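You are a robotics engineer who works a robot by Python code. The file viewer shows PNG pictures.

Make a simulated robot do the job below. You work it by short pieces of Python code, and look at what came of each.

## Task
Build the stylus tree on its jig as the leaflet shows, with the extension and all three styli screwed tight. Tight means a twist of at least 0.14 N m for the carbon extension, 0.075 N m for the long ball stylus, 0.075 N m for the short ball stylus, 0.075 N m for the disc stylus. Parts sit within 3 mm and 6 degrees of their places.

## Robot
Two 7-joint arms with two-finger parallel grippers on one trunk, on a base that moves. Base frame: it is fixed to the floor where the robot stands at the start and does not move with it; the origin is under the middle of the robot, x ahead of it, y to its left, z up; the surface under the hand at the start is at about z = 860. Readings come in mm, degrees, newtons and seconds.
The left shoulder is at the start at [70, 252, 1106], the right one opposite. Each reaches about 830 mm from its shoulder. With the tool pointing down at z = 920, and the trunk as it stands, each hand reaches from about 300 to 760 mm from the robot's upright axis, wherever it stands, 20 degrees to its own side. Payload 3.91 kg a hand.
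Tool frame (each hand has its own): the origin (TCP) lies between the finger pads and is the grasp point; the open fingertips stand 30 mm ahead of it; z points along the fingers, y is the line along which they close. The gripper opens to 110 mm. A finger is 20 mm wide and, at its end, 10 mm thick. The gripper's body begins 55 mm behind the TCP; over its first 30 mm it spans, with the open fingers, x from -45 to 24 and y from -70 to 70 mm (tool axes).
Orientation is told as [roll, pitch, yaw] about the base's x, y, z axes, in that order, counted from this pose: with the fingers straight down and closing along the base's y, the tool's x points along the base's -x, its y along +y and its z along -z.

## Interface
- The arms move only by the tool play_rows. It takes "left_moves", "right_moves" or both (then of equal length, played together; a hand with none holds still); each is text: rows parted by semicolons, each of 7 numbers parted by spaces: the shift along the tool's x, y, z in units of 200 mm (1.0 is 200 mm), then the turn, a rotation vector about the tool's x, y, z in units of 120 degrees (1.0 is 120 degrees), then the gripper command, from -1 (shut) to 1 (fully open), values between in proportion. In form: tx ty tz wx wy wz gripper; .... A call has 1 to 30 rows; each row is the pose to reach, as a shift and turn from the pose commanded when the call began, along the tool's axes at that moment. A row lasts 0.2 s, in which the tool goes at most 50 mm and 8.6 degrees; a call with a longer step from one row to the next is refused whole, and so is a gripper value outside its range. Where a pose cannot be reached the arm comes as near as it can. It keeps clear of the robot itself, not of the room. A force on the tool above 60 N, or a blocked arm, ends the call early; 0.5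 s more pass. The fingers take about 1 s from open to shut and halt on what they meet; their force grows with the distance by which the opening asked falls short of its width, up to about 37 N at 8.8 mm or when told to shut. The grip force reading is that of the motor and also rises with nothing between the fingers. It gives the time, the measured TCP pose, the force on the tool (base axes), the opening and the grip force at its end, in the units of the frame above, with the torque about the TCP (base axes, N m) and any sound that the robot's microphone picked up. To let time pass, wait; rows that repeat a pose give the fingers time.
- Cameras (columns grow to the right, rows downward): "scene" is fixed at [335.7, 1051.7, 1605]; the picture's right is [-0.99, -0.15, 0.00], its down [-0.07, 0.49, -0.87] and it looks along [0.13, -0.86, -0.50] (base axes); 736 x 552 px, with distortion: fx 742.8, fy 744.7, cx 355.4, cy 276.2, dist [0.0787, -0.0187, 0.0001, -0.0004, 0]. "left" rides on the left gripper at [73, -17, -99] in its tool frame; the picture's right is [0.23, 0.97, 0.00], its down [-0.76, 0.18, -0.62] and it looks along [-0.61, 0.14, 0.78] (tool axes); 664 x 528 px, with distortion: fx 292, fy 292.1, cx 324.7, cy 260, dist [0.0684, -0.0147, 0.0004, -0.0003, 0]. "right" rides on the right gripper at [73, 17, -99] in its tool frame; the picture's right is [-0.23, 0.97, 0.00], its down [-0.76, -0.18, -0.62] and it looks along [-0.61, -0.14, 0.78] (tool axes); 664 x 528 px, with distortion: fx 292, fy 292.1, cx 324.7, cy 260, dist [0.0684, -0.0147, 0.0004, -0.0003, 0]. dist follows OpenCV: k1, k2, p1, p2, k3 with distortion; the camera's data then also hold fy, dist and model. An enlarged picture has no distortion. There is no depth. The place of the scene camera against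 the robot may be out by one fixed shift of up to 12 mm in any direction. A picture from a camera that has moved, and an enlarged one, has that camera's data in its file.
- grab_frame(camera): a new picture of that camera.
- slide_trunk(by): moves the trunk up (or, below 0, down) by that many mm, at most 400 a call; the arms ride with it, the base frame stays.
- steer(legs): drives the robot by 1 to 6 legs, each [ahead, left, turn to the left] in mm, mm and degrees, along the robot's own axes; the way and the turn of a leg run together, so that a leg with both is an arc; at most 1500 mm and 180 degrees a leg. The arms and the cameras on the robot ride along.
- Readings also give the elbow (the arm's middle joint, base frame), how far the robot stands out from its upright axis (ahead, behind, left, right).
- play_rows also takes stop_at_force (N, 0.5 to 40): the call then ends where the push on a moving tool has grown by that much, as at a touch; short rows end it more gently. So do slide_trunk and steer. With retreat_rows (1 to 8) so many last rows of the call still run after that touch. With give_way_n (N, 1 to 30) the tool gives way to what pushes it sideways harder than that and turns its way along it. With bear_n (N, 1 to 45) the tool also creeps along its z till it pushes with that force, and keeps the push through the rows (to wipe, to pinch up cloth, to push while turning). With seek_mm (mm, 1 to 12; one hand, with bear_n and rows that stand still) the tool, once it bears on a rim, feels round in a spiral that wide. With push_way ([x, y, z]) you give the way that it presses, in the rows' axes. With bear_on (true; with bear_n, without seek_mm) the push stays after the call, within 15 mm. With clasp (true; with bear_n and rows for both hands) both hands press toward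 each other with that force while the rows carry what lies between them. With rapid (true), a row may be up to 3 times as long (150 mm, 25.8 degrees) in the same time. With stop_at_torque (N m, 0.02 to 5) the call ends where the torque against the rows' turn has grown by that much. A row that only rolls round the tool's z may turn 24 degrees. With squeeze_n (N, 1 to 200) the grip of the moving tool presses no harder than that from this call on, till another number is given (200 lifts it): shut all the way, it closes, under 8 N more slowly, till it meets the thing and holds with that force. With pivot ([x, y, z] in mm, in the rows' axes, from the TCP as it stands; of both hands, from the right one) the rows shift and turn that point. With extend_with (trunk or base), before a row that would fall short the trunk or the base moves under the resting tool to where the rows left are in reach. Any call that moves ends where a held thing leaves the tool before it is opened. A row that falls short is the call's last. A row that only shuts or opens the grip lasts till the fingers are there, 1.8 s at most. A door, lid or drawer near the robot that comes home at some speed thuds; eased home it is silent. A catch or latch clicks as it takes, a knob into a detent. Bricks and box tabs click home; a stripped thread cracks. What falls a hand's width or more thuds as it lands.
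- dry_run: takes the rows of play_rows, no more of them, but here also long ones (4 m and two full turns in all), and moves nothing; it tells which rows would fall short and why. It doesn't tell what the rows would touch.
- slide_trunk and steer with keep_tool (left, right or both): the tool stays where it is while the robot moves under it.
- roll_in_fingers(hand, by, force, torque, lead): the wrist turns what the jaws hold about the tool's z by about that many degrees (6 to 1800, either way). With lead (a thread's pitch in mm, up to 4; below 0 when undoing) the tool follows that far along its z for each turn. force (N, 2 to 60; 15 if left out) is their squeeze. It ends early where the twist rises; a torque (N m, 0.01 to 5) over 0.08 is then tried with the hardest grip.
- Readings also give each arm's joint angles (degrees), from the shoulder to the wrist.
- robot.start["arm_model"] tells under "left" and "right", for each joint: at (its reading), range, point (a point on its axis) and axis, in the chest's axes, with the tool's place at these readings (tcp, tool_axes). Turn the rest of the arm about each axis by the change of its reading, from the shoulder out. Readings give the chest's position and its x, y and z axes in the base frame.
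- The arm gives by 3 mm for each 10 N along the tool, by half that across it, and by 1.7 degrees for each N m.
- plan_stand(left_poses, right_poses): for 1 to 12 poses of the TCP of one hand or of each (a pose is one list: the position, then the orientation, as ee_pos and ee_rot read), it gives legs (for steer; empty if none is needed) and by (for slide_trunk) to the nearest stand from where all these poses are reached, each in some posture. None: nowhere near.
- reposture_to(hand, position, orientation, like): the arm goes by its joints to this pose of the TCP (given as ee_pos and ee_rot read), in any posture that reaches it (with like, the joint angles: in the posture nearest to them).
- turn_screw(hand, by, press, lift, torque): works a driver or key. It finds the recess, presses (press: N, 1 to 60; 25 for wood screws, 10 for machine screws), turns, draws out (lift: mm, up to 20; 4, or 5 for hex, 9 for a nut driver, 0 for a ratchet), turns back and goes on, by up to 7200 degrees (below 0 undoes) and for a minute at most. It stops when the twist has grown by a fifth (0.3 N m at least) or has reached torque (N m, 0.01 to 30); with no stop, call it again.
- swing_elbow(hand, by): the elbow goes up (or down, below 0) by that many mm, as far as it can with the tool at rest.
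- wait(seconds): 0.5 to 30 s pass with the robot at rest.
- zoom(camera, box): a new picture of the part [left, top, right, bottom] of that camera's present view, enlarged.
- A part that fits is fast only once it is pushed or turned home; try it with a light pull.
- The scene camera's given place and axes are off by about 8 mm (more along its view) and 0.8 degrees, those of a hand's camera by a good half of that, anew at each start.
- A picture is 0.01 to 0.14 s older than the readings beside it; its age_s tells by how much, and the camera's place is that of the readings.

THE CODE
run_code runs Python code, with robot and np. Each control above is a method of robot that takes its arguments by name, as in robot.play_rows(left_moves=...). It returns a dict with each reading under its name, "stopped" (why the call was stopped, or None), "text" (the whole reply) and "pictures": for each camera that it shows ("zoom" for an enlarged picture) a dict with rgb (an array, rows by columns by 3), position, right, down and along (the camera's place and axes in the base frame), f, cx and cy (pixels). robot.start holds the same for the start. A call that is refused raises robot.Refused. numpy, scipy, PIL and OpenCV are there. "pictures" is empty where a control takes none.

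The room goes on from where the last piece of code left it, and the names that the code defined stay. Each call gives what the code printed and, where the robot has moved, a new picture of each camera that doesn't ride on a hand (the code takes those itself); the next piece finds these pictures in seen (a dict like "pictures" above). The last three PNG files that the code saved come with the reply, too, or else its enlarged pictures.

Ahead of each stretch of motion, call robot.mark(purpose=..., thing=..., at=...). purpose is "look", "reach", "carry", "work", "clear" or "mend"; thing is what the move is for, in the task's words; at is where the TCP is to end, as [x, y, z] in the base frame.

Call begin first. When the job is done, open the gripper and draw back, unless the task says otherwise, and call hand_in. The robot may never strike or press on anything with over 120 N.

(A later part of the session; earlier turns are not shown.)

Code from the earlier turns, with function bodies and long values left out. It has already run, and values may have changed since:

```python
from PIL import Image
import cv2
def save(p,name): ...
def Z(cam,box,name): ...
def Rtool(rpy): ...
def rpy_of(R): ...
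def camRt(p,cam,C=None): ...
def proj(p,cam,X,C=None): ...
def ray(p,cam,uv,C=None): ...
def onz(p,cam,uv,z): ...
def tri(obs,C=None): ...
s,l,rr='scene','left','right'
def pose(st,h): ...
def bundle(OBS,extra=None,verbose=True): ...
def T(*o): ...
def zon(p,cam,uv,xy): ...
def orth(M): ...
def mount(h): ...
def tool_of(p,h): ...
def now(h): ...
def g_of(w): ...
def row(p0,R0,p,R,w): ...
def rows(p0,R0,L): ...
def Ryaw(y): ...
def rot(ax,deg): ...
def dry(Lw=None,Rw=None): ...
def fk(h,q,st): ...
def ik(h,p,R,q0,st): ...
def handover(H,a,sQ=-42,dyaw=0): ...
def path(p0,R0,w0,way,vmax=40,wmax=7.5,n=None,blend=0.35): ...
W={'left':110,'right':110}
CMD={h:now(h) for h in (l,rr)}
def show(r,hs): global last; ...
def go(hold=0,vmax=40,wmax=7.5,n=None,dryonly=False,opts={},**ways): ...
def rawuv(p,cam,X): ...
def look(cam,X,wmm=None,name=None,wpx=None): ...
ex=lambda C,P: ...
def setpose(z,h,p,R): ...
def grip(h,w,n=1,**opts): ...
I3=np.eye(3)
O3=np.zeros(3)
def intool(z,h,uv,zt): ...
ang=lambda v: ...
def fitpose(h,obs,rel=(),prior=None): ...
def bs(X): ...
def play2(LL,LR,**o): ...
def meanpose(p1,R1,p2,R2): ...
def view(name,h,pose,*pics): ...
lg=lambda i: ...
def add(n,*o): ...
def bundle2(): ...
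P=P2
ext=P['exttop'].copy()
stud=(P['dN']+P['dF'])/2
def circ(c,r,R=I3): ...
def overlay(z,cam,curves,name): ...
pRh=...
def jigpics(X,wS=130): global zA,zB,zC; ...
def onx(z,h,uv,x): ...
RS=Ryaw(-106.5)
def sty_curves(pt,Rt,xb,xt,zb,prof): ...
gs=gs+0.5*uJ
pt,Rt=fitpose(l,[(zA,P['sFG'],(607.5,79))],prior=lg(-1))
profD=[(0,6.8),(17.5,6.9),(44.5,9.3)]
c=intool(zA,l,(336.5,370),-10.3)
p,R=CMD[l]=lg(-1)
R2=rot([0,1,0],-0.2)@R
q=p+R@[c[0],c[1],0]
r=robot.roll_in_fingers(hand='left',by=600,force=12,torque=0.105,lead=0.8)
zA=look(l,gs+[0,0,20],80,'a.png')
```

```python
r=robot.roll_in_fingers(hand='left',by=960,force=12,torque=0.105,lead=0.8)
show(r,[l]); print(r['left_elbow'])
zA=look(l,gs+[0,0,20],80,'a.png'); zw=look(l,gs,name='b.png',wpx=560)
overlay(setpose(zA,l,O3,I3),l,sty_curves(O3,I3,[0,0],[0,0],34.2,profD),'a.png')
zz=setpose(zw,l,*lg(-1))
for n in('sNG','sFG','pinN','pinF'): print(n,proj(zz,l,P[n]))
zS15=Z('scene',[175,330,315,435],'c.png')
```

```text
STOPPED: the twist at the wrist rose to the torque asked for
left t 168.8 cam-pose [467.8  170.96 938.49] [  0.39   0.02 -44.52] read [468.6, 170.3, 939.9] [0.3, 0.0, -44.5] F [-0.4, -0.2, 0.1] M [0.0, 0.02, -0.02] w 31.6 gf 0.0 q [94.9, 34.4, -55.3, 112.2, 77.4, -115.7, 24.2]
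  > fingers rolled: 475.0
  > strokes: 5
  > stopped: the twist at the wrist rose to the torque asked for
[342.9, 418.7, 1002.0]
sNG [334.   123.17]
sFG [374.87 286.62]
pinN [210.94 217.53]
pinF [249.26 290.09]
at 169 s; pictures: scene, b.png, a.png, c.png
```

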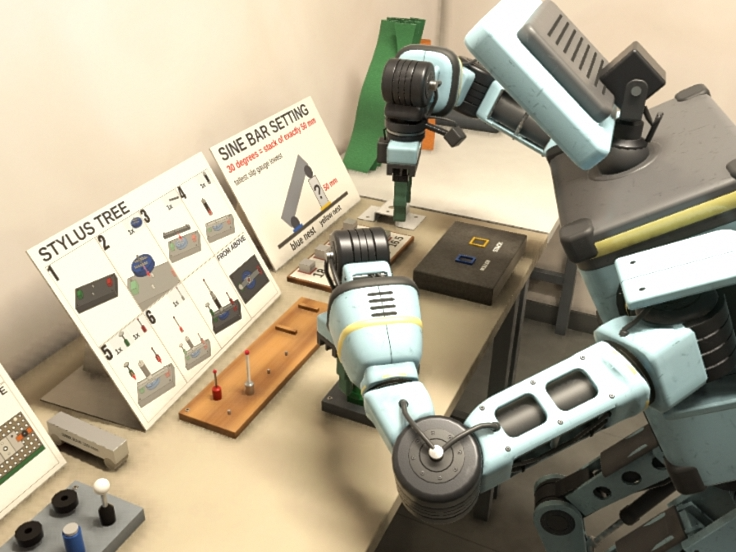

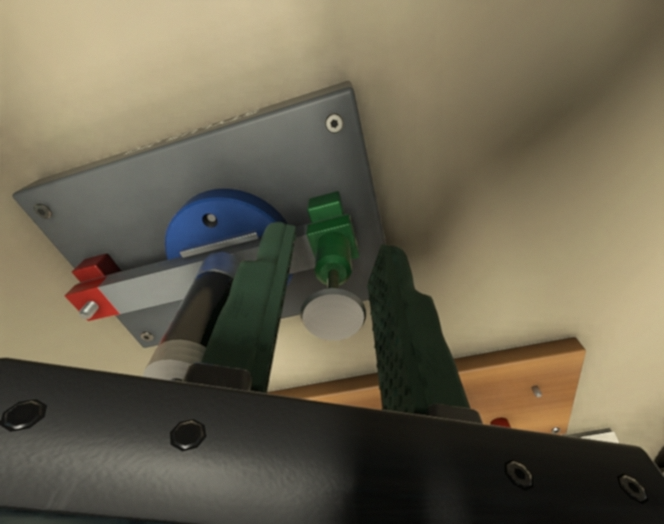

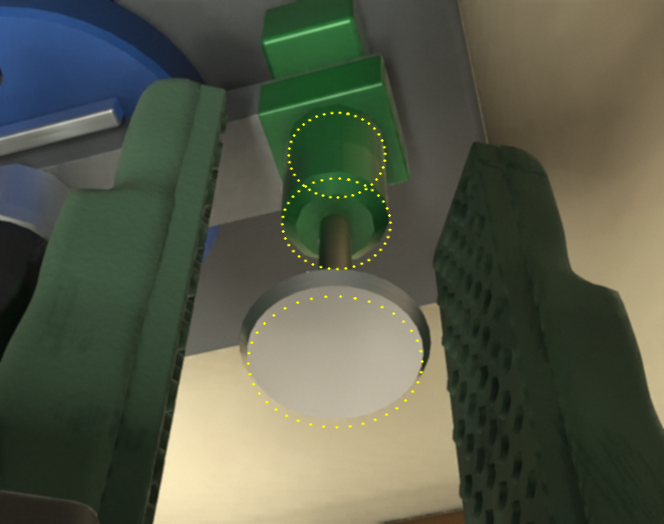

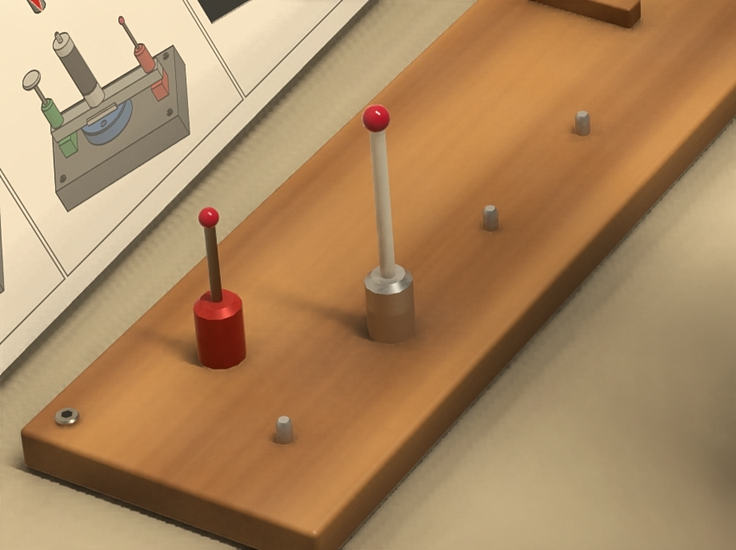

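```python
pt,Rt=fitpose(l,[(zw,P['sNG'],(334,123)),(zw,P['pinN'],(211,218.5)),(zw,P['sNR'],(43,212)),(zw,P['sFR'],(147,336))],prior=lg(-1))
CMD[l]=(pt,Rt); W[l]=31
sh=P['short']
robot.mark(purpose='reach',thing='short ball stylus',at=[float(sh[0]),float(sh[1]),907.8])
r=go(left=[(np.r_[pt[:2],985],Ryaw(-46),31),(np.r_[pt[:2]+[25,4],1005],Ryaw(-52),31),(np.r_[sh[:2],1005],RS,27),(np.r_[sh[:2],975],RS,27),(np.r_[sh[:2],930],RS,27)],vmax=30)
zs1=look(l,sh-[0,0,22],80,'a.png'); zs1w=look(l,sh,name='b.png',wpx=500); zS20=look(s,sh,130,'c.png')
zz=setpose(zs1,l,*CMD[l])
for n in('short','tG'): print(n,proj(zz,l,P[n]),proj(setpose(zs1w,l,*CMD[l]),l,P[n]))
profS=[(0,6.8),(17.5,6.9),(49,3)]
overlay(zz,l,sty_curves(np.r_[sh[:2],874.8],RS,[0,0],[0,0],0,profS),'a.png')
print(r['left_elbow'])
```

```text
pose offset [-0.23  0.24  0.73 -0.05 -0.   -0.03] res [-0.24  0.89  0.73 -1.62 -0.56  0.03  0.14  0.83]
left t 172.1 cam-pose [678.49 188.82 929.99] [   0.13    0.2  -106.33] read [679.9, 190.4, 930.4] [0.2, 0.1, -106.4] F [0.0, -0.3, 0.4] M [0.04, 0.01, 0.01] w 28.6 gf 0.0 q [117.9, 15.9, -83.4, 45.7, 84.5, -93.5, -76.8]
  > left joints allow a turn about the tool's z of: [90.0, -250.0]
short [322.51 375.72] [328.62 263.85]
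tG [ 587.66 -114.03] [419.72  95.59]
[396.2, 312.7, 1102.5]
at 172 s; pictures: scene, b.png, c.png, a.png
```

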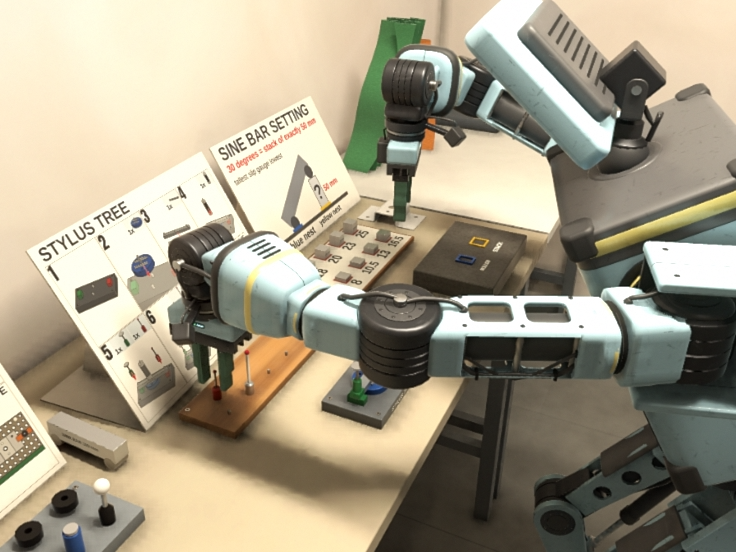

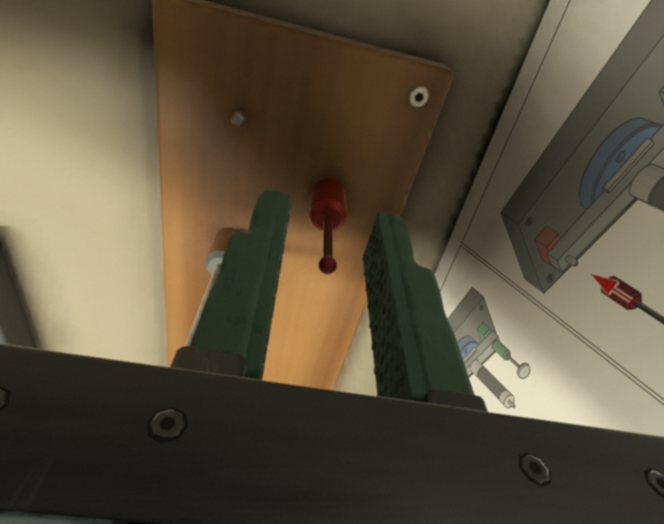

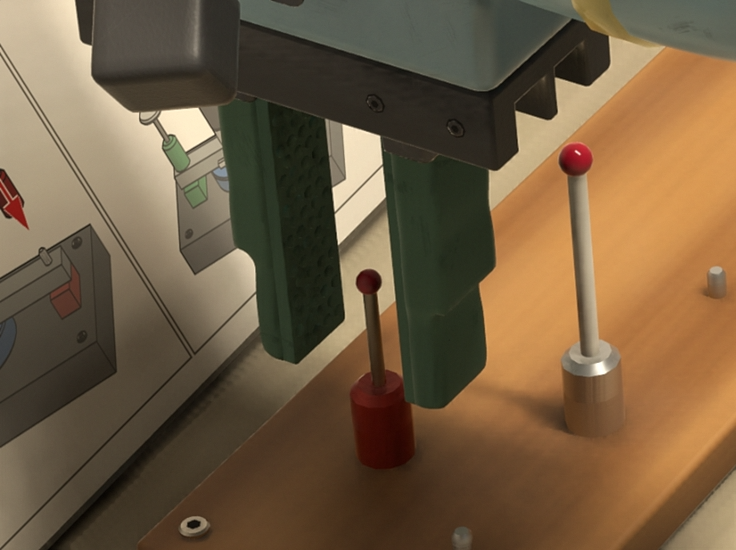

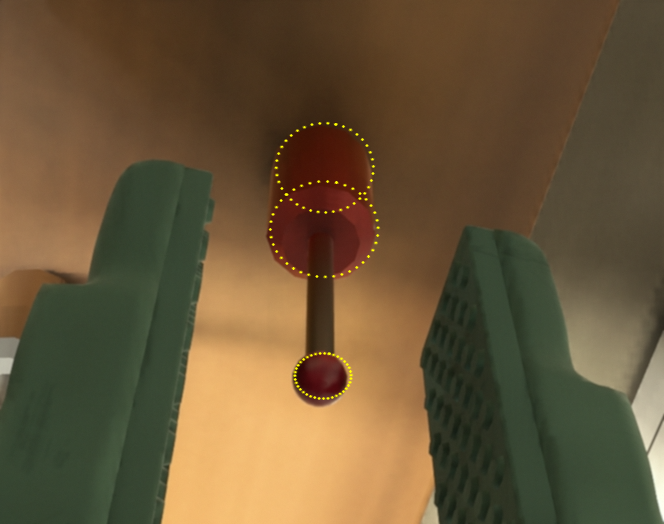

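```python
p,R=CMD[l]; q=p+R@[-0.3,-0.3,0]
r=go(left=[(np.r_[q[:2],907.8],RS,24)],vmax=10)
assert abs(r['left_force'][2])<4
r=grip(l,0,squeeze_n=20)
zs2=look(l,sh-[0,0,22],80,'a.png'); overlay(setpose(zs2,l,O3,I3),l,sty_curves(O3,I3,[0,0],[0,0],33,profS),'a.png')
zr8=look(rr,P['rstud']+[10,10,-5],110,'b.png')
zz=setpose(zr8,rr,*pRh); print([proj(zz,rr,P[n]) for n in('rstud','sFR','pinN','pinF')])
zS21=look(s,gs+[0,0,5],name='c.png',wpx=70); overlay(zS21,s,sty_curves(np.r_[gs[:2],902.7],RS,[0,0],[0,0],0,profD),'c.png')
```

```text
left t 173.3 cam-pose [680.6  189.85 906.97] [   0.12    0.21 -106.39] read [680.2, 189.7, 908.3] [0.2, 0.1, -106.4] F [-0.9, 0.3, -0.4] M [-0.03, -0.01, -0.01] w 25.7 gf 0.1 q [115.9, 16.0, -83.4, 45.8, 83.5, -91.7, -76.8]
  > left joints allow a turn about the tool's z of: [90.0, -250.0]
left t 174.5 cam-pose [680.63 189.96 906.66] [   0.13    0.22 -106.38] read [680.2, 189.7, 908.0] [0.2, 0.2, -106.3] F [-0.1, 0.3, -0.4] M [0.01, 0.02, 0.01] w 13.5 gf 18.0 q [115.8, 16.0, -83.4, 45.8, 83.5, -91.6, -76.8]
  > left joints allow a turn about the tool's z of: [90.0, -250.0]
[array([304.81, 212.81]), array([ 65.1 , 442.89]), array([696.07,  81.6 ]), array([546.34, 356.1 ])]
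at 175 s; pictures: scene, a.png, b.png, c.png
```

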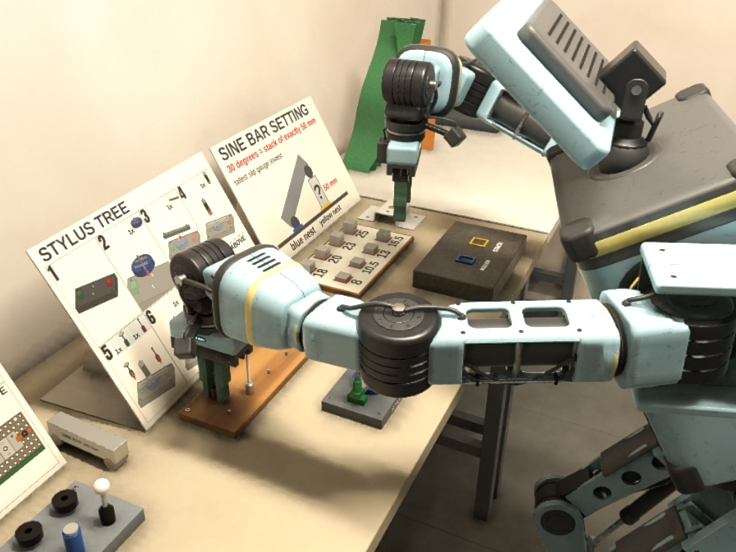

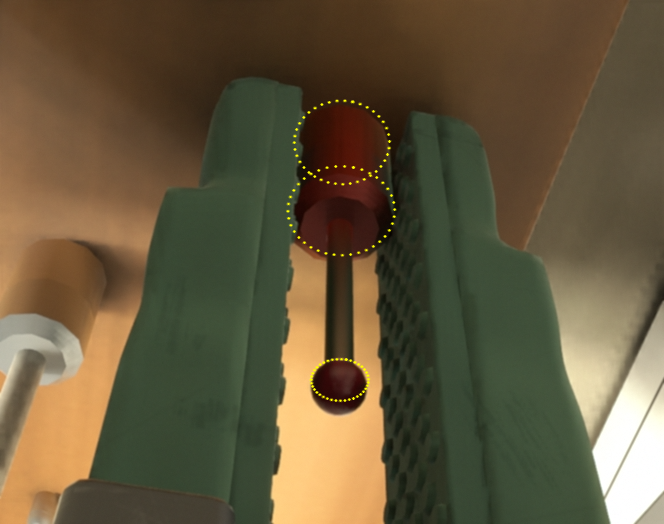

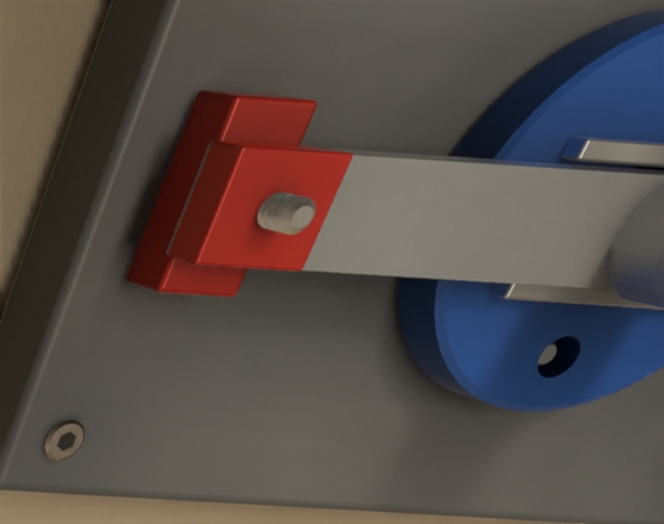

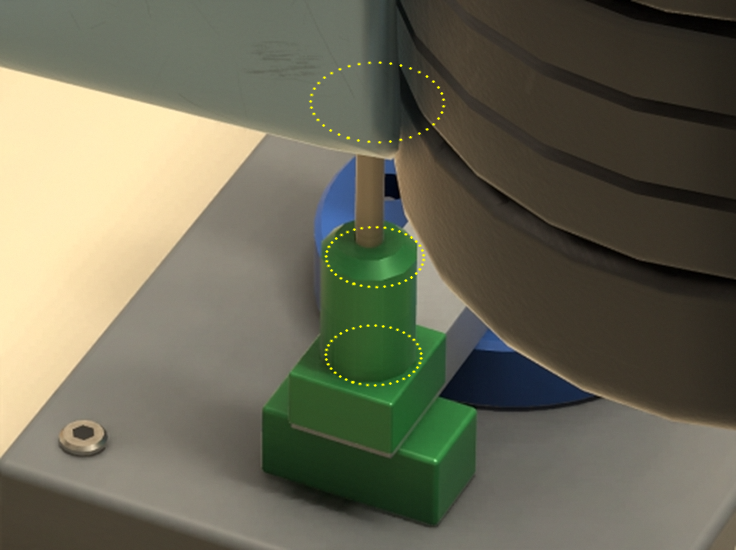

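```python
rs=onz(zz,rr,(303,217),910.75); print(rs)
p,R=CMD[l]
robot.mark(purpose='carry',thing='short ball stylus onto the red stud',at=[float(rs[0]),float(rs[1]),938.])
q=rs-RS@[-0.4,0,0]
r=go(left=[(p+[0,0,14],R,0),(np.r_[p[:2],1005],R,0),(np.r_[p[:2]+(q-p)[:2]*0.2,1008],R,0),(np.r_[q[:2],985],RS,0),(np.r_[q[:2],947.5],RS,0)],vmax=26)
zs3=look(l,rs+[0,0,15],80,'a.png'); zs3w=look(l,rs,name='b.png',wpx=420)
zS22=look(s,rs+[0,0,15],110); zr9=look(rr,rs+[10,0,0],110)
save(np.vstack([cv2.resize(zS22['rgb'],(664,498)),zr9['rgb']]),'c.png')
for n in('sNR','sFR','pinN','pinF'): print(n,proj(setpose(zs3w,l,*CMD[l]),l,P[n]),proj(setpose(zs3,l,*CMD[l]),l,P[n]))
```

```text
[435.25  59.1  910.75]
left t 178.5 cam-pose [435.83  59.41 945.83] [  -0.03    0.2  -106.4 ] read [435.9, 58.4, 947.4] [0.0, 0.2, -106.3] F [-0.2, 0.0, -0.4] M [0.01, 0.01, 0.02] w 13.5 gf 18.3 q [116.3, 23.9, -81.4, 110.3, 89.9, -98.1, -20.1]
  > left joints allow a turn about the tool's z of: [150.0, -190.0]
sNR [221.71 213.26] [72.82 92.4 ]
sFR [432.94 256.32] [571.46 194.06]
pinN [315.46 -28.6 ] [ 294.12 -478.54]
pinF [463.09  12.92] [ 642.62 -380.52]
at 179 s; pictures: scene, a.png, b.png, c.png
```

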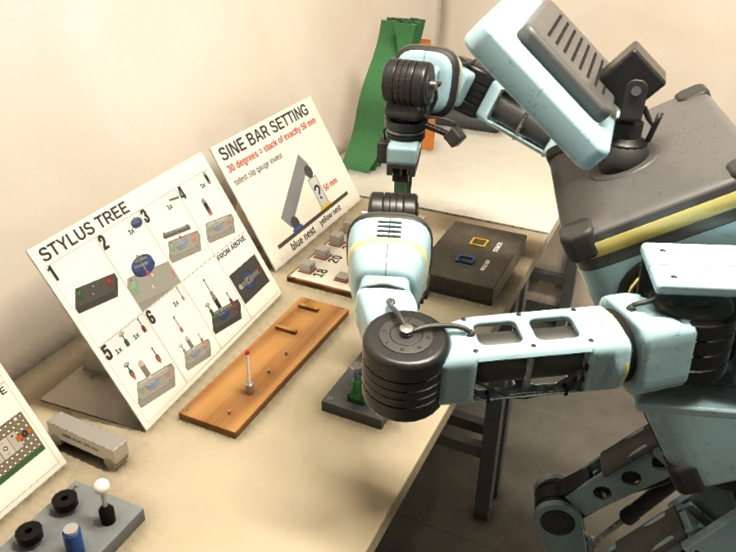

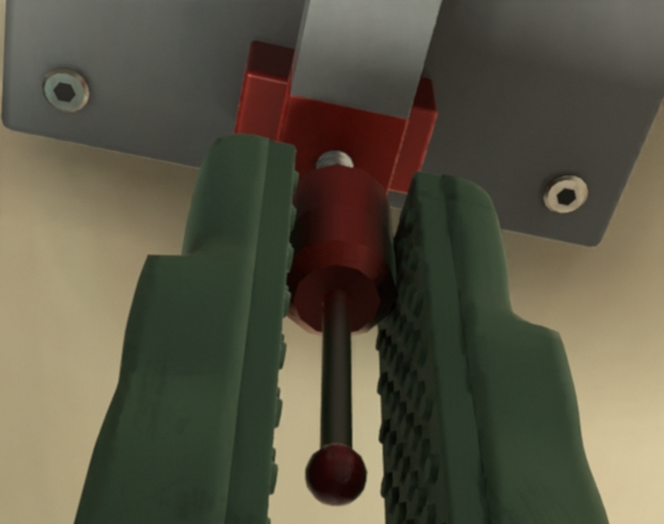

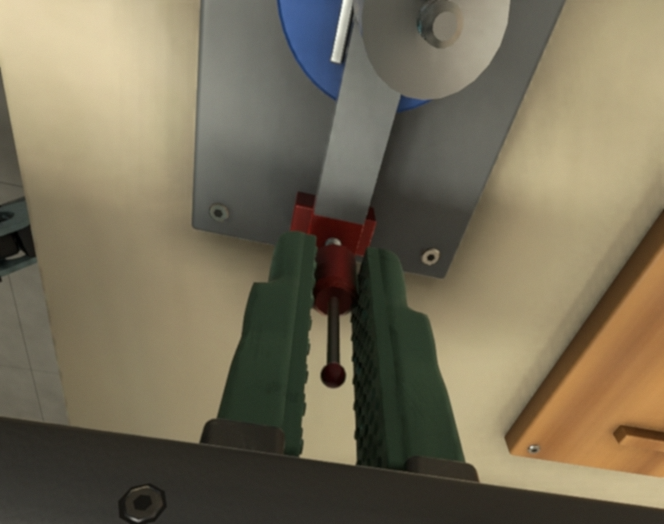

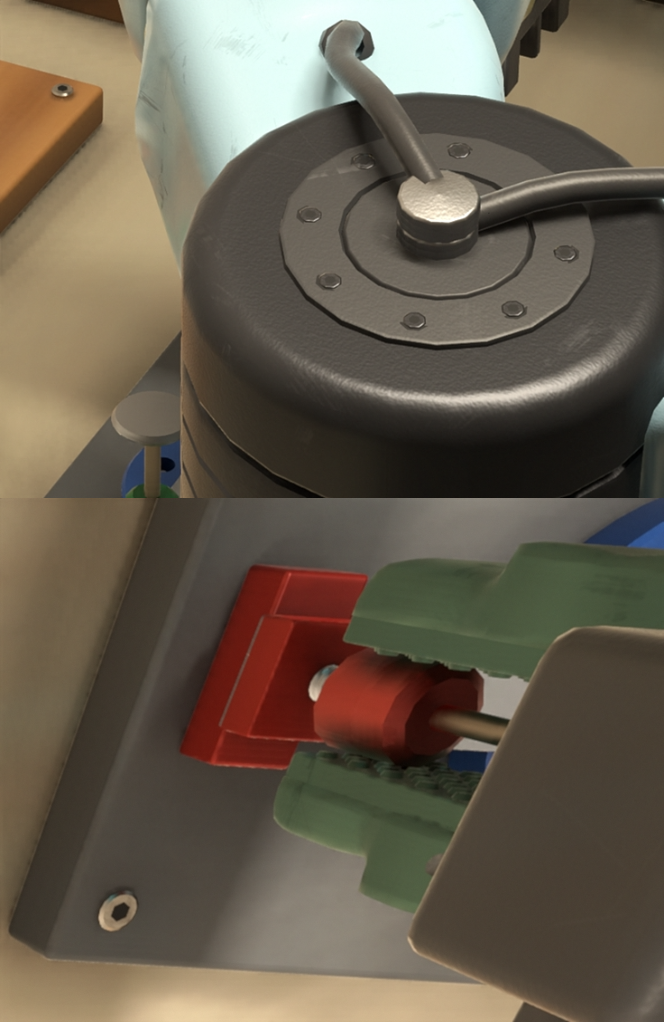

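```python
pt,Rt=fitpose(l,[(zs3,P['sNR'],(65,91)),(zs3,P['sFR'],(566.5,196)),(zs3w,P['tR'],(534,450))],prior=lg(-1)); print(pt,rpy_of(Rt),pt-CMD[l][0])
cv_=sty_curves(pt,Rt,[-0.3,0],[-0.4,0],32.7,profS)+[circ(np.r_[rs[:2],902.7],2.5)]
overlay(setpose(zs3,l,pt,Rt),l,cv_,'a.png'); overlay(setpose(zr9,rr,*pRh),rr,cv_,'b.png')
print(pt+Rt@[-0.3,0,32.7]-rs)
et=onz(setpose(zs3w,l,pt,Rt),l,(446,25),970.7); print('ext stud',et,stud)
```

```text
pose offset [ 0.38 -0.16 -0.1   0.01  0.03  0.05] res [-0.09  0.51  0.2  -0.56 -0.19  0.07]
[436.25  58.74 946.52] [  -0.05    0.2  -106.31] [ 0.88 -0.74 -0.98]
[ 0.91 -0.52  3.07]
ext stud [454.38 123.89 970.7 ] [454.02 124.5  892.61]
at 179 s; pictures: a.png, b.png
```

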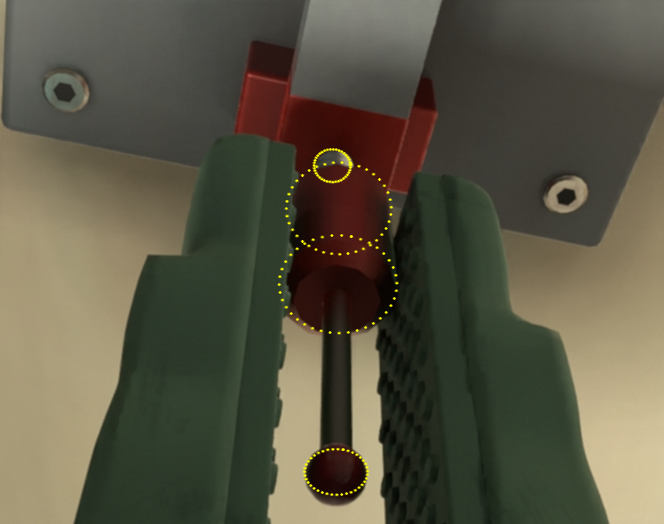

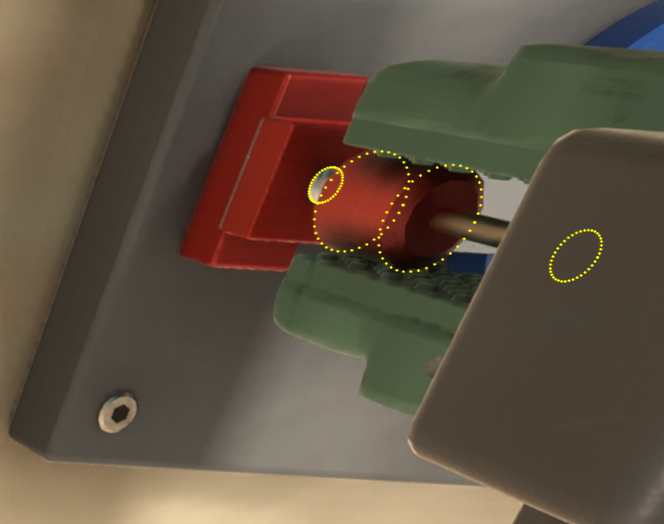

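```python
CMD[l]=(pt,Rt); q=pt+[-0.7,0.45,0]
r=go(left=[(q+[0,0,-1.0],Rt,0),(np.r_[q[:2],936],Rt,0)],vmax=1.0,opts=dict(stop_at_force=5))
zA=look(l,rs+[0,0,15],80,'a.png'); zr9=look(rr,rs+[10,0,0],110,'b.png')
overlay(setpose(zA,l,O3,I3),l,sty_curves(O3,I3,[0,0],[0,0],32.7,profS),'a.png')
overlay(setpose(zr9,rr,*pRh),rr,[circ(np.r_[rs[:2],905.2],6.8)],'b.png')
```

```text
left t 181.3 cam-pose [435.91  59.86 937.86] [   0.07    0.21 -106.32] read [435.5, 59.2, 938.8] [0.1, 0.2, -106.3] F [0.3, -0.1, 2.9] M [0.02, -0.05, -0.01] w 13.5 gf 18.3 q [115.4, 24.0, -82.0, 110.6, 88.8, -97.5, -20.1]
  > left joints allow a turn about the tool's z of: [150.0, -190.0]
at 181 s; pictures: scene, a.png, b.png
```

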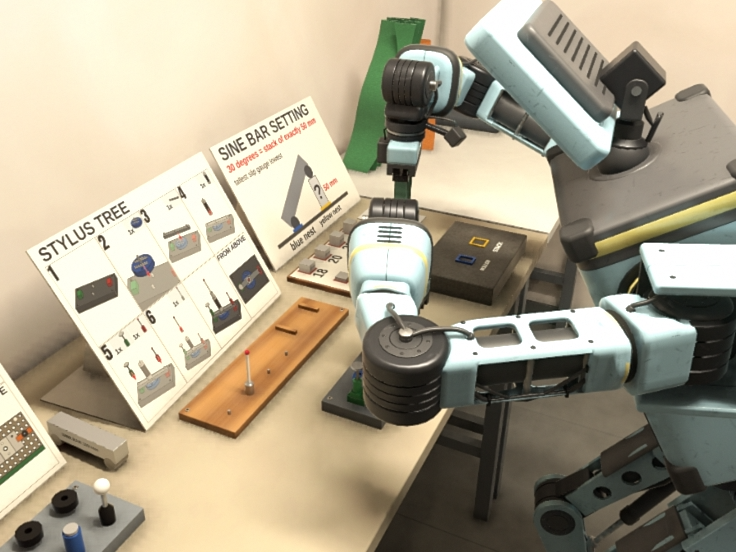

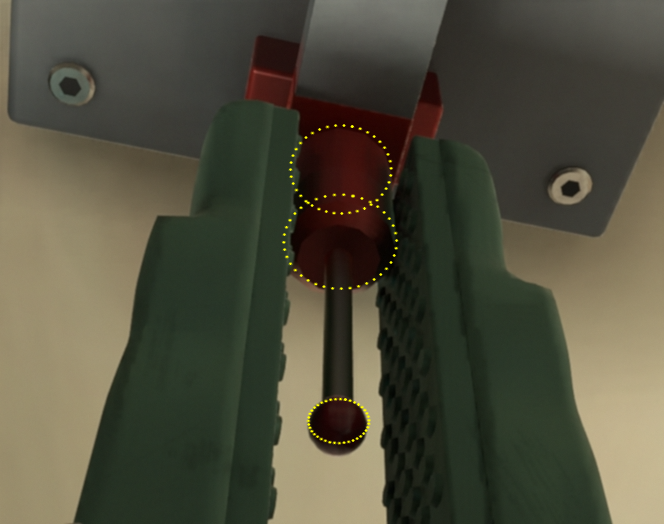

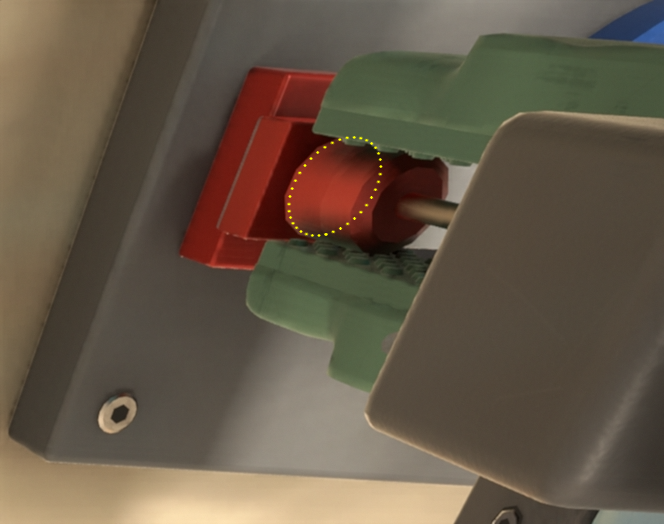

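```python
robot.mark(purpose='work',thing='short ball stylus, screwed tight',at=[float(rs[0]),float(rs[1]),935.])
r=robot.roll_in_fingers(hand='left',by=1440,force=15,torque=0.105,lead=0.8)
show(r,[l]); print(r['left_elbow'])
zA=look(l,rs+[0,0,15],80,'a.png'); zr9=look(rr,rs+[10,0,0],110,'b.png')
overlay(setpose(zA,l,O3,I3),l,sty_curves(O3,I3,[0,0],[0,0],32.7,profS),'a.png')
overlay(setpose(zr9,rr,*pRh),rr,[circ(np.r_[rs[:2],902.7],6.8)],'b.png')
zS15=Z('scene',[175,330,315,435],'c.png')
for n in('sNR','sFR','pinN','pinF'): print(n,proj(setpose(zA,l,*lg(-1)),l,P[n]))
```

```text
STOPPED: the twist at the wrist rose to the torque asked for
left t 238.0 cam-pose [434.11  58.57 935.49] [  0.37  -0.07 -44.92] read [435.7, 58.8, 935.7] [0.4, 0.0, -44.9] F [0.7, -0.2, 0.0] M [0.0, 0.03, -0.01] w 21.9 gf 0.2 q [98.0, 18.9, -62.7, 110.8, 76.5, -115.2, 39.0]
  > fingers rolled: 1074.0
  > strokes: 10
  > stopped: the twist at the wrist rose to the torque asked for
[376.3, 335.0, 1002.5]
sNR [ 189.58 -161.94]
sFR [349.16 301.94]
pinN [ 806.62 -157.79]
pinF [805.62 119.59]
at 238 s; pictures: scene, a.png, b.png, c.png
```

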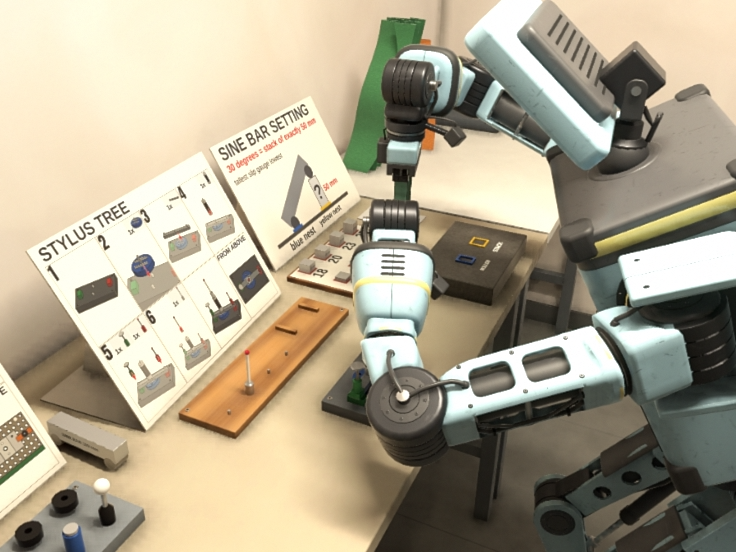

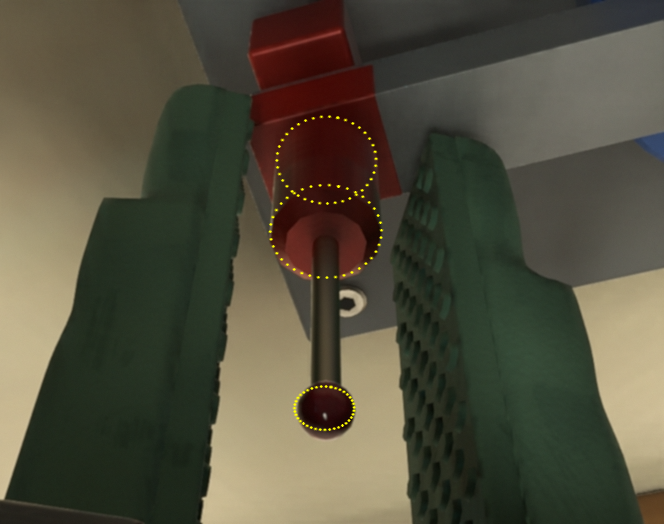

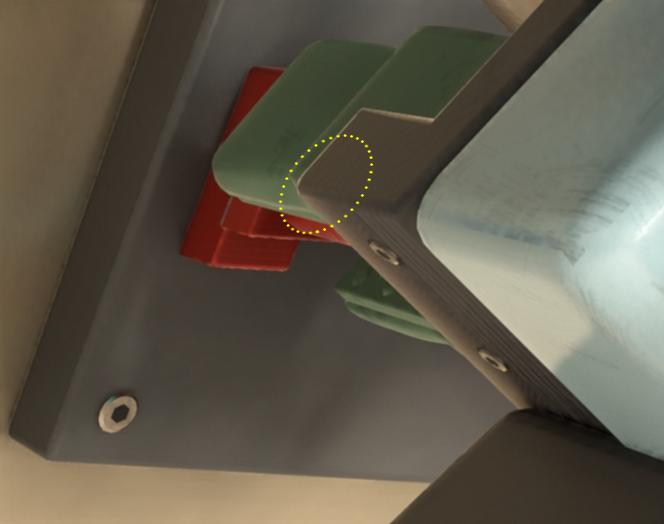

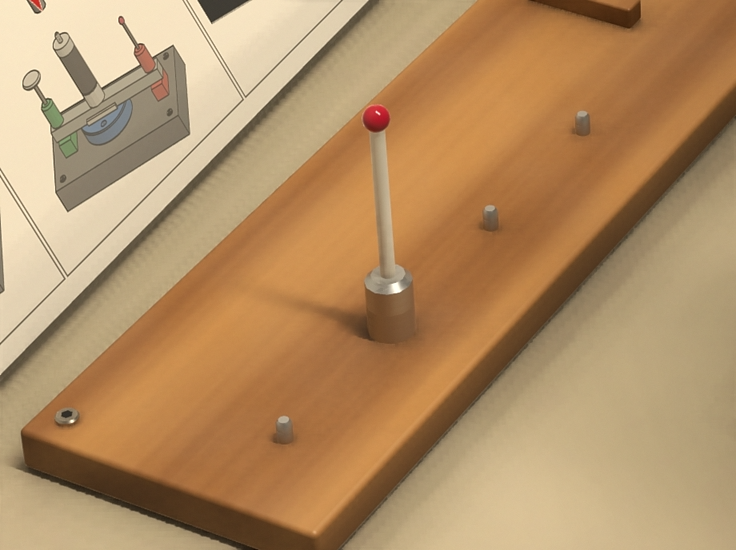

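```python
pt,Rt=lg(-1); CMD[l]=(pt,Rt); W[l]=22
lo=P['long']
robot.mark(purpose='reach',thing='long ball stylus',at=[float(lo[0]),float(lo[1]),908.3])
r=go(left=[(np.r_[pt[:2],992],Ryaw(-46),27),(np.r_[pt[:2]+[25,6],1010],Ryaw(-52),27),(np.r_[lo[:2],1008],RS,27),(np.r_[lo[:2],985],RS,27),(np.r_[lo[:2],930],RS,27)],vmax=30)
profL=[(0,6.8),(17.5,6.9),(75.1,4)]
zg1=look(l,lo-[0,0,35],90,'a.png'); zS20=look(s,lo-[0,0,25],130,'b.png')
zz=setpose(zg1,l,*CMD[l]); print(proj(zz,l,lo))
overlay(zz,l,sty_curves(np.r_[lo[:2],874.8],RS,[0,0],[0,0],0,profL),'a.png')
zr10=look(rr,stud+[0,-15,45],170,'c.png')
overlay(setpose(zr10,rr,*pRh),rr,[circ(np.r_[rs[:2],902.7],6.8),circ(np.r_[rs[:2],951.7],3),circ(np.r_[stud[:2],962.6],10),circ(np.r_[stud[:2],970.7],1.5)],'c.png')
```

```text
left t 241.4 cam-pose [633.86 171.77 928.75] [  -0.05   -0.05 -106.11] read [634.8, 170.7, 930.8] [-0.1, -0.1, -106.1] F [0.9, 0.4, -0.3] M [0.0, 0.02, 0.0] w 26.8 gf 0.0 q [117.1, 23.0, -83.0, 65.5, 85.7, -94.8, -63.9]
  > left joints allow a turn about the tool's z of: [100.0, -240.0]
[324.47 431.83]
at 241 s; pictures: scene, b.png, a.png, c.png
```

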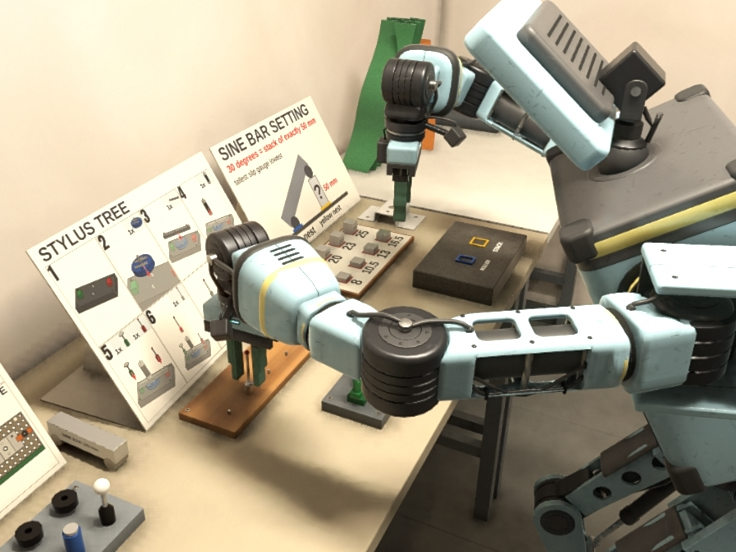

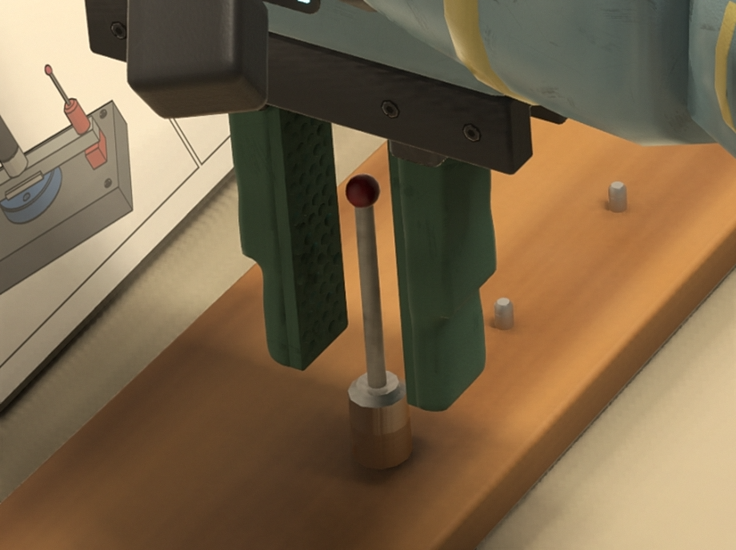

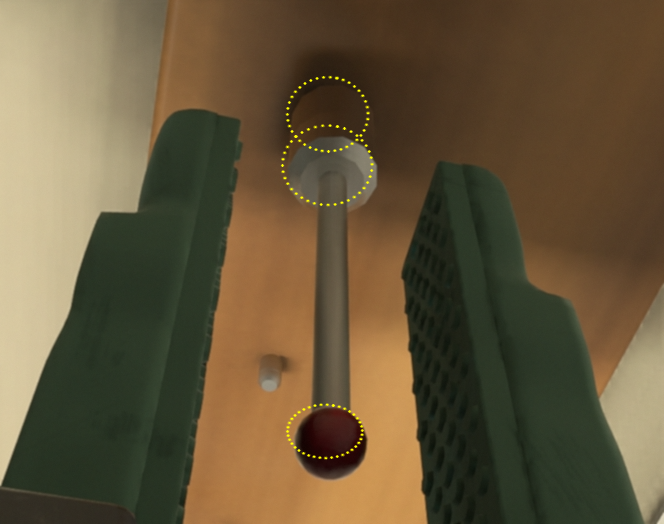

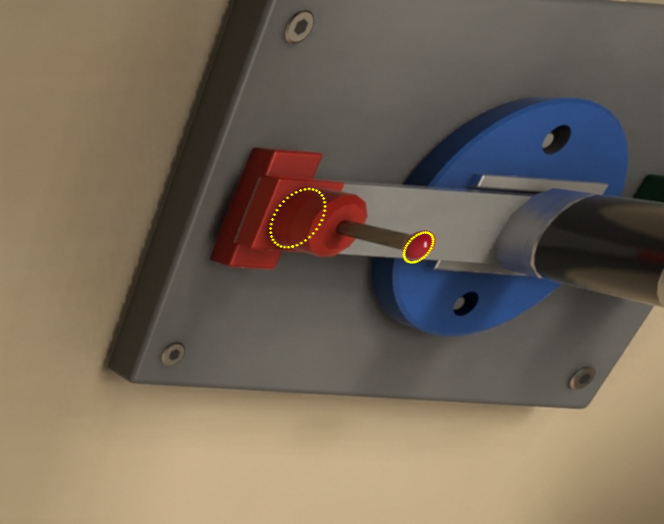

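```python
pt,Rt=fitpose(l,[(zg1,lo,(331,442)),(zg1,np.r_[ext[:2],P['spare'][2]],(269.5,384)),(zg1,np.r_[lo[:2],892.3],(333,172))],prior=lg(-1)); print(pt,pt-CMD[l][0])
CMD[l]=(pt,Rt)
r=go(left=[(np.r_[lo[:2],908.3],Rt,24)],vmax=10)
assert abs(r['left_force'][2])<4
r=grip(l,0,squeeze_n=20)
assert 12<r['left_width']<15
zg2=look(l,lo-[0,0,40],90); overlay(setpose(zg2,l,O3,I3),l,sty_curves(O3,I3,[0,0],[0,0],33.5,profL),'c.png')
p,R=CMD[l]; q=(et+stud)/2
robot.mark(purpose='carry',thing='long ball stylus onto the carbon extension',at=[float(q[0]),float(q[1]),998.5])
r=go(left=[(p+[0,0,14],R,0),(p+[0,0,55],R,0),(np.r_[q[:2]+(p-q)[:2]*0.35,1026],R,0),(np.r_[q[:2],1026],R,0),(np.r_[q[:2],1009.5],R,0)],vmax=24)
zg3=look(l,et+[0,0,28],90,'a.png'); zg3w=look(l,et-[0,0,30],name='b.png',wpx=360)
zS23=look(s,et+[0,0,5],name=None,wpx=70)
save(np.vstack([cv2.resize(zS23['rgb'],(664,498)),np.array(Image.open('c.png'))]),'c.png')
for n in('sNG','sFG','pinN','pinF'): print(n,proj(setpose(zg3w,l,*CMD[l]),l,P[n]))
```

```text
pose offset [-0.34 -0.53 -0.78  0.07  0.05 -0.03] res [ 0.5   0.22 -0.26 -0.76 -0.36  0.41]
[633.98 170.71 929.  ] [-0.78  0.61 -1.  ]
left t 242.6 cam-pose [633.83 170.33 909.55] [  -0.11   -0.06 -106.65] read [634.3, 170.2, 909.9] [-0.1, 0.0, -106.5] F [0.1, 0.1, 0.1] M [0.01, -0.02, 0.01] w 24.0 gf 0.0 q [115.2, 22.9, -83.3, 65.3, 84.6, -93.1, -64.5]
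  > left joints allow a turn about the tool's z of: [100.0, -240.0]
left t 243.6 cam-pose [633.92 170.41 909.36] [  -0.11   -0.07 -106.67] read [634.3, 170.2, 909.8] [-0.1, 0.0, -106.5] F [-0.3, -0.3, 0.5] M [0.0, -0.02, 0.0] w 13.4 gf 17.8 q [115.2, 22.9, -83.3, 65.3, 84.6, -93.1, -64.5]
  > left joints allow a turn about the tool's z of: [100.0, -240.0]
left t 246.6 cam-pose [ 454.17  124.74 1010.28] [  -0.09   -0.17 -106.53] read [454.9, 125.2, 1011.0] [-0.1, 0.0, -106.5] F [-0.6, 0.1, -0.2] M [-0.01, -0.01, 0.01] w 13.4 gf 18.0 q [125.1, 33.9, -80.3, 110.2, 99.2, -100.4, -28.9]
  > left joints allow a turn about the tool's z of: [140.0, -200.0]
sNG [254.43 -19.36]
sFG [488.38  47.5 ]
pinN [282.32 188.99]
pinF [383.33 212.59]
at 247 s; pictures: scene, a.png, b.png, c.png
```

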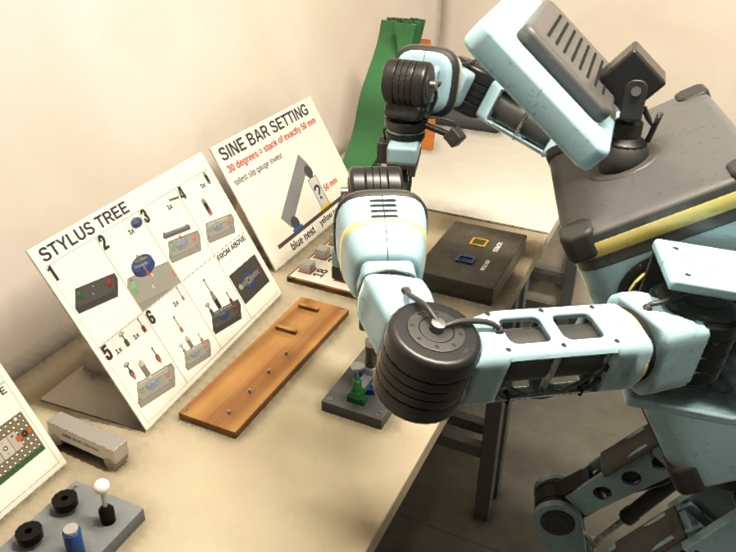

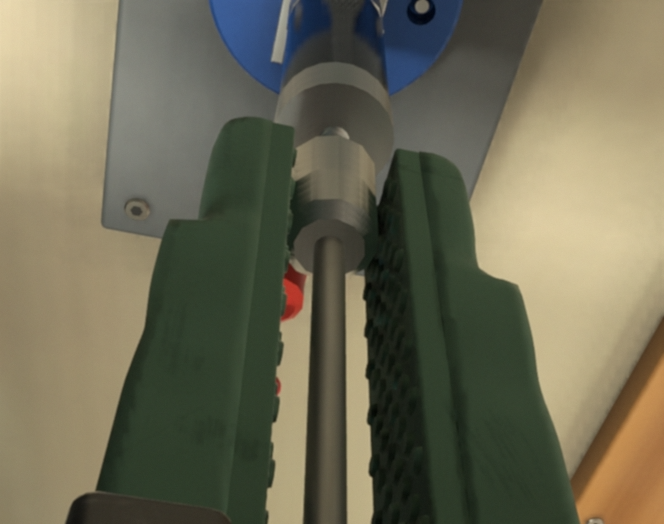

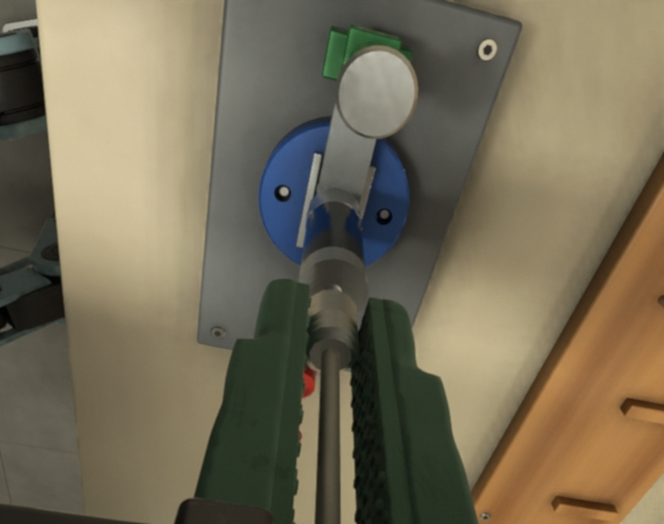

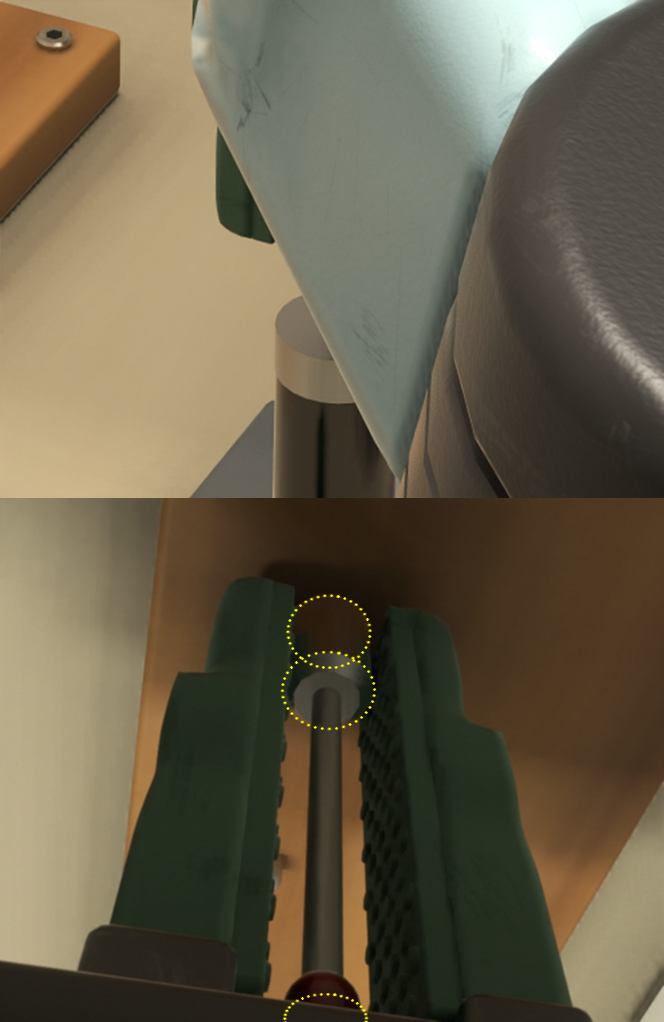

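```python
pt,Rt=fitpose(l,[(zg3,P['sNR'],(137,210)),(zg3,P['pinF'],(421.5,6)),(zg3w,P['sFG'],(487.5,49.5)),(zg3w,P['pinN'],(283.5,191)),(zg3w,P['tR'],(485,517))],prior=lg(-1)); print(pt,rpy_of(Rt),pt-CMD[l][0])
zg4=look(l,et+[0,0,8],50)
zz=setpose(zg4,l,pt,Rt)
cv_=sty_curves(pt,Rt,[-0.3,0],[-0.3,0],34.2,profL)+[circ(np.r_[et[:2],962.6],2.5),circ(np.r_[et[:2],962.6],10)]
overlay(zz,l,cv_,'a.png'); overlay(zS23,s,cv_,'b.png')
print(pt+Rt@[-0.3,0,34.2]-et)
```

```text
pose offset [-0.62  0.49  0.36 -0.    0.05  0.01] res [-0.22  0.61  0.02 -0.39 -0.15 -0.01  0.48 -0.13 -0.22 -0.14]
[ 453.91  125.46 1011.  ] [  -0.15   -0.1  -106.51] [-0.28  1.26  1.5 ]
[-0.65  1.24  6.1 ]
at 247 s; pictures: a.png, b.png
```

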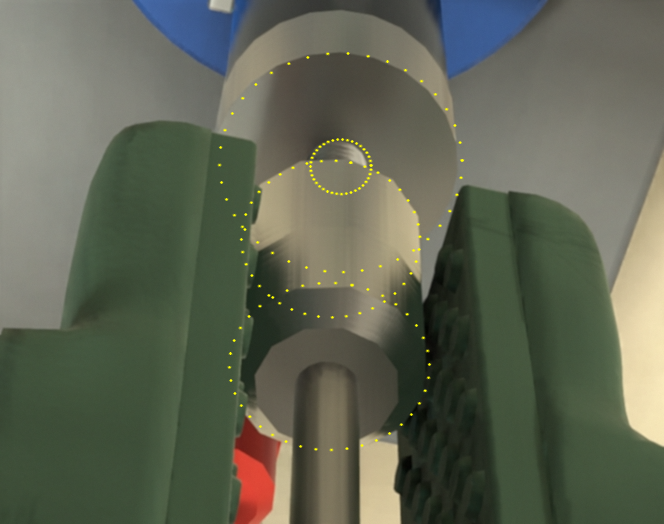

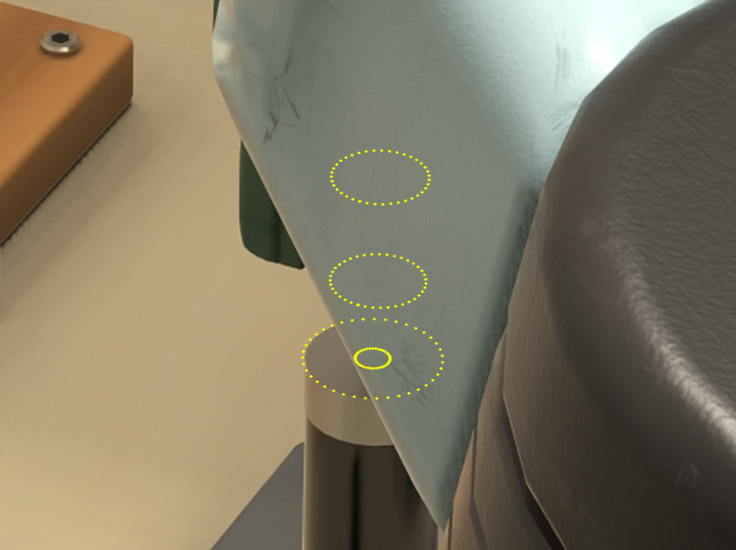

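```python
CMD[l]=(pt,Rt); q=pt+[0.65,-1.2,0]
r=go(left=[(q+[0,0,-3.0],Rt,0),(np.r_[q[:2],997.6],Rt,0)],vmax=1.2,opts=dict(stop_at_force=5))
zA=look(l,et+[0,0,8],60,'a.png')
overlay(setpose(zA,l,O3,I3),l,sty_curves(O3,I3,[0,0],[0,0],34.2,profL)+[circ(np.array([0,0,37.]),10)],'a.png')
```

```text
STOPPED: stopped in row 13 (left hand): the force on the tool changed by as much as was asked; the commanded pose now lies on the row's line, as far along as the tool got
left t 249.6 cam-pose [454.23 123.75 999.83] [  -0.15   -0.06 -106.61] read [455.4, 123.9, 1001.8] [-0.1, 0.0, -106.5] F [0.3, 0.7, 0.2] M [-0.02, -0.04, 0.01] w 13.4 gf 17.1 q [123.9, 33.9, -80.8, 110.5, 98.0, -99.7, -28.9]
  > left joints allow a turn about the tool's z of: [140.0, -200.0]
  > stopped in row 13 (left hand): the force on the tool changed by as much as was asked; the commanded pose now lies on the row's line, as far along as the tool got
at 250 s; pictures: scene, a.png
```

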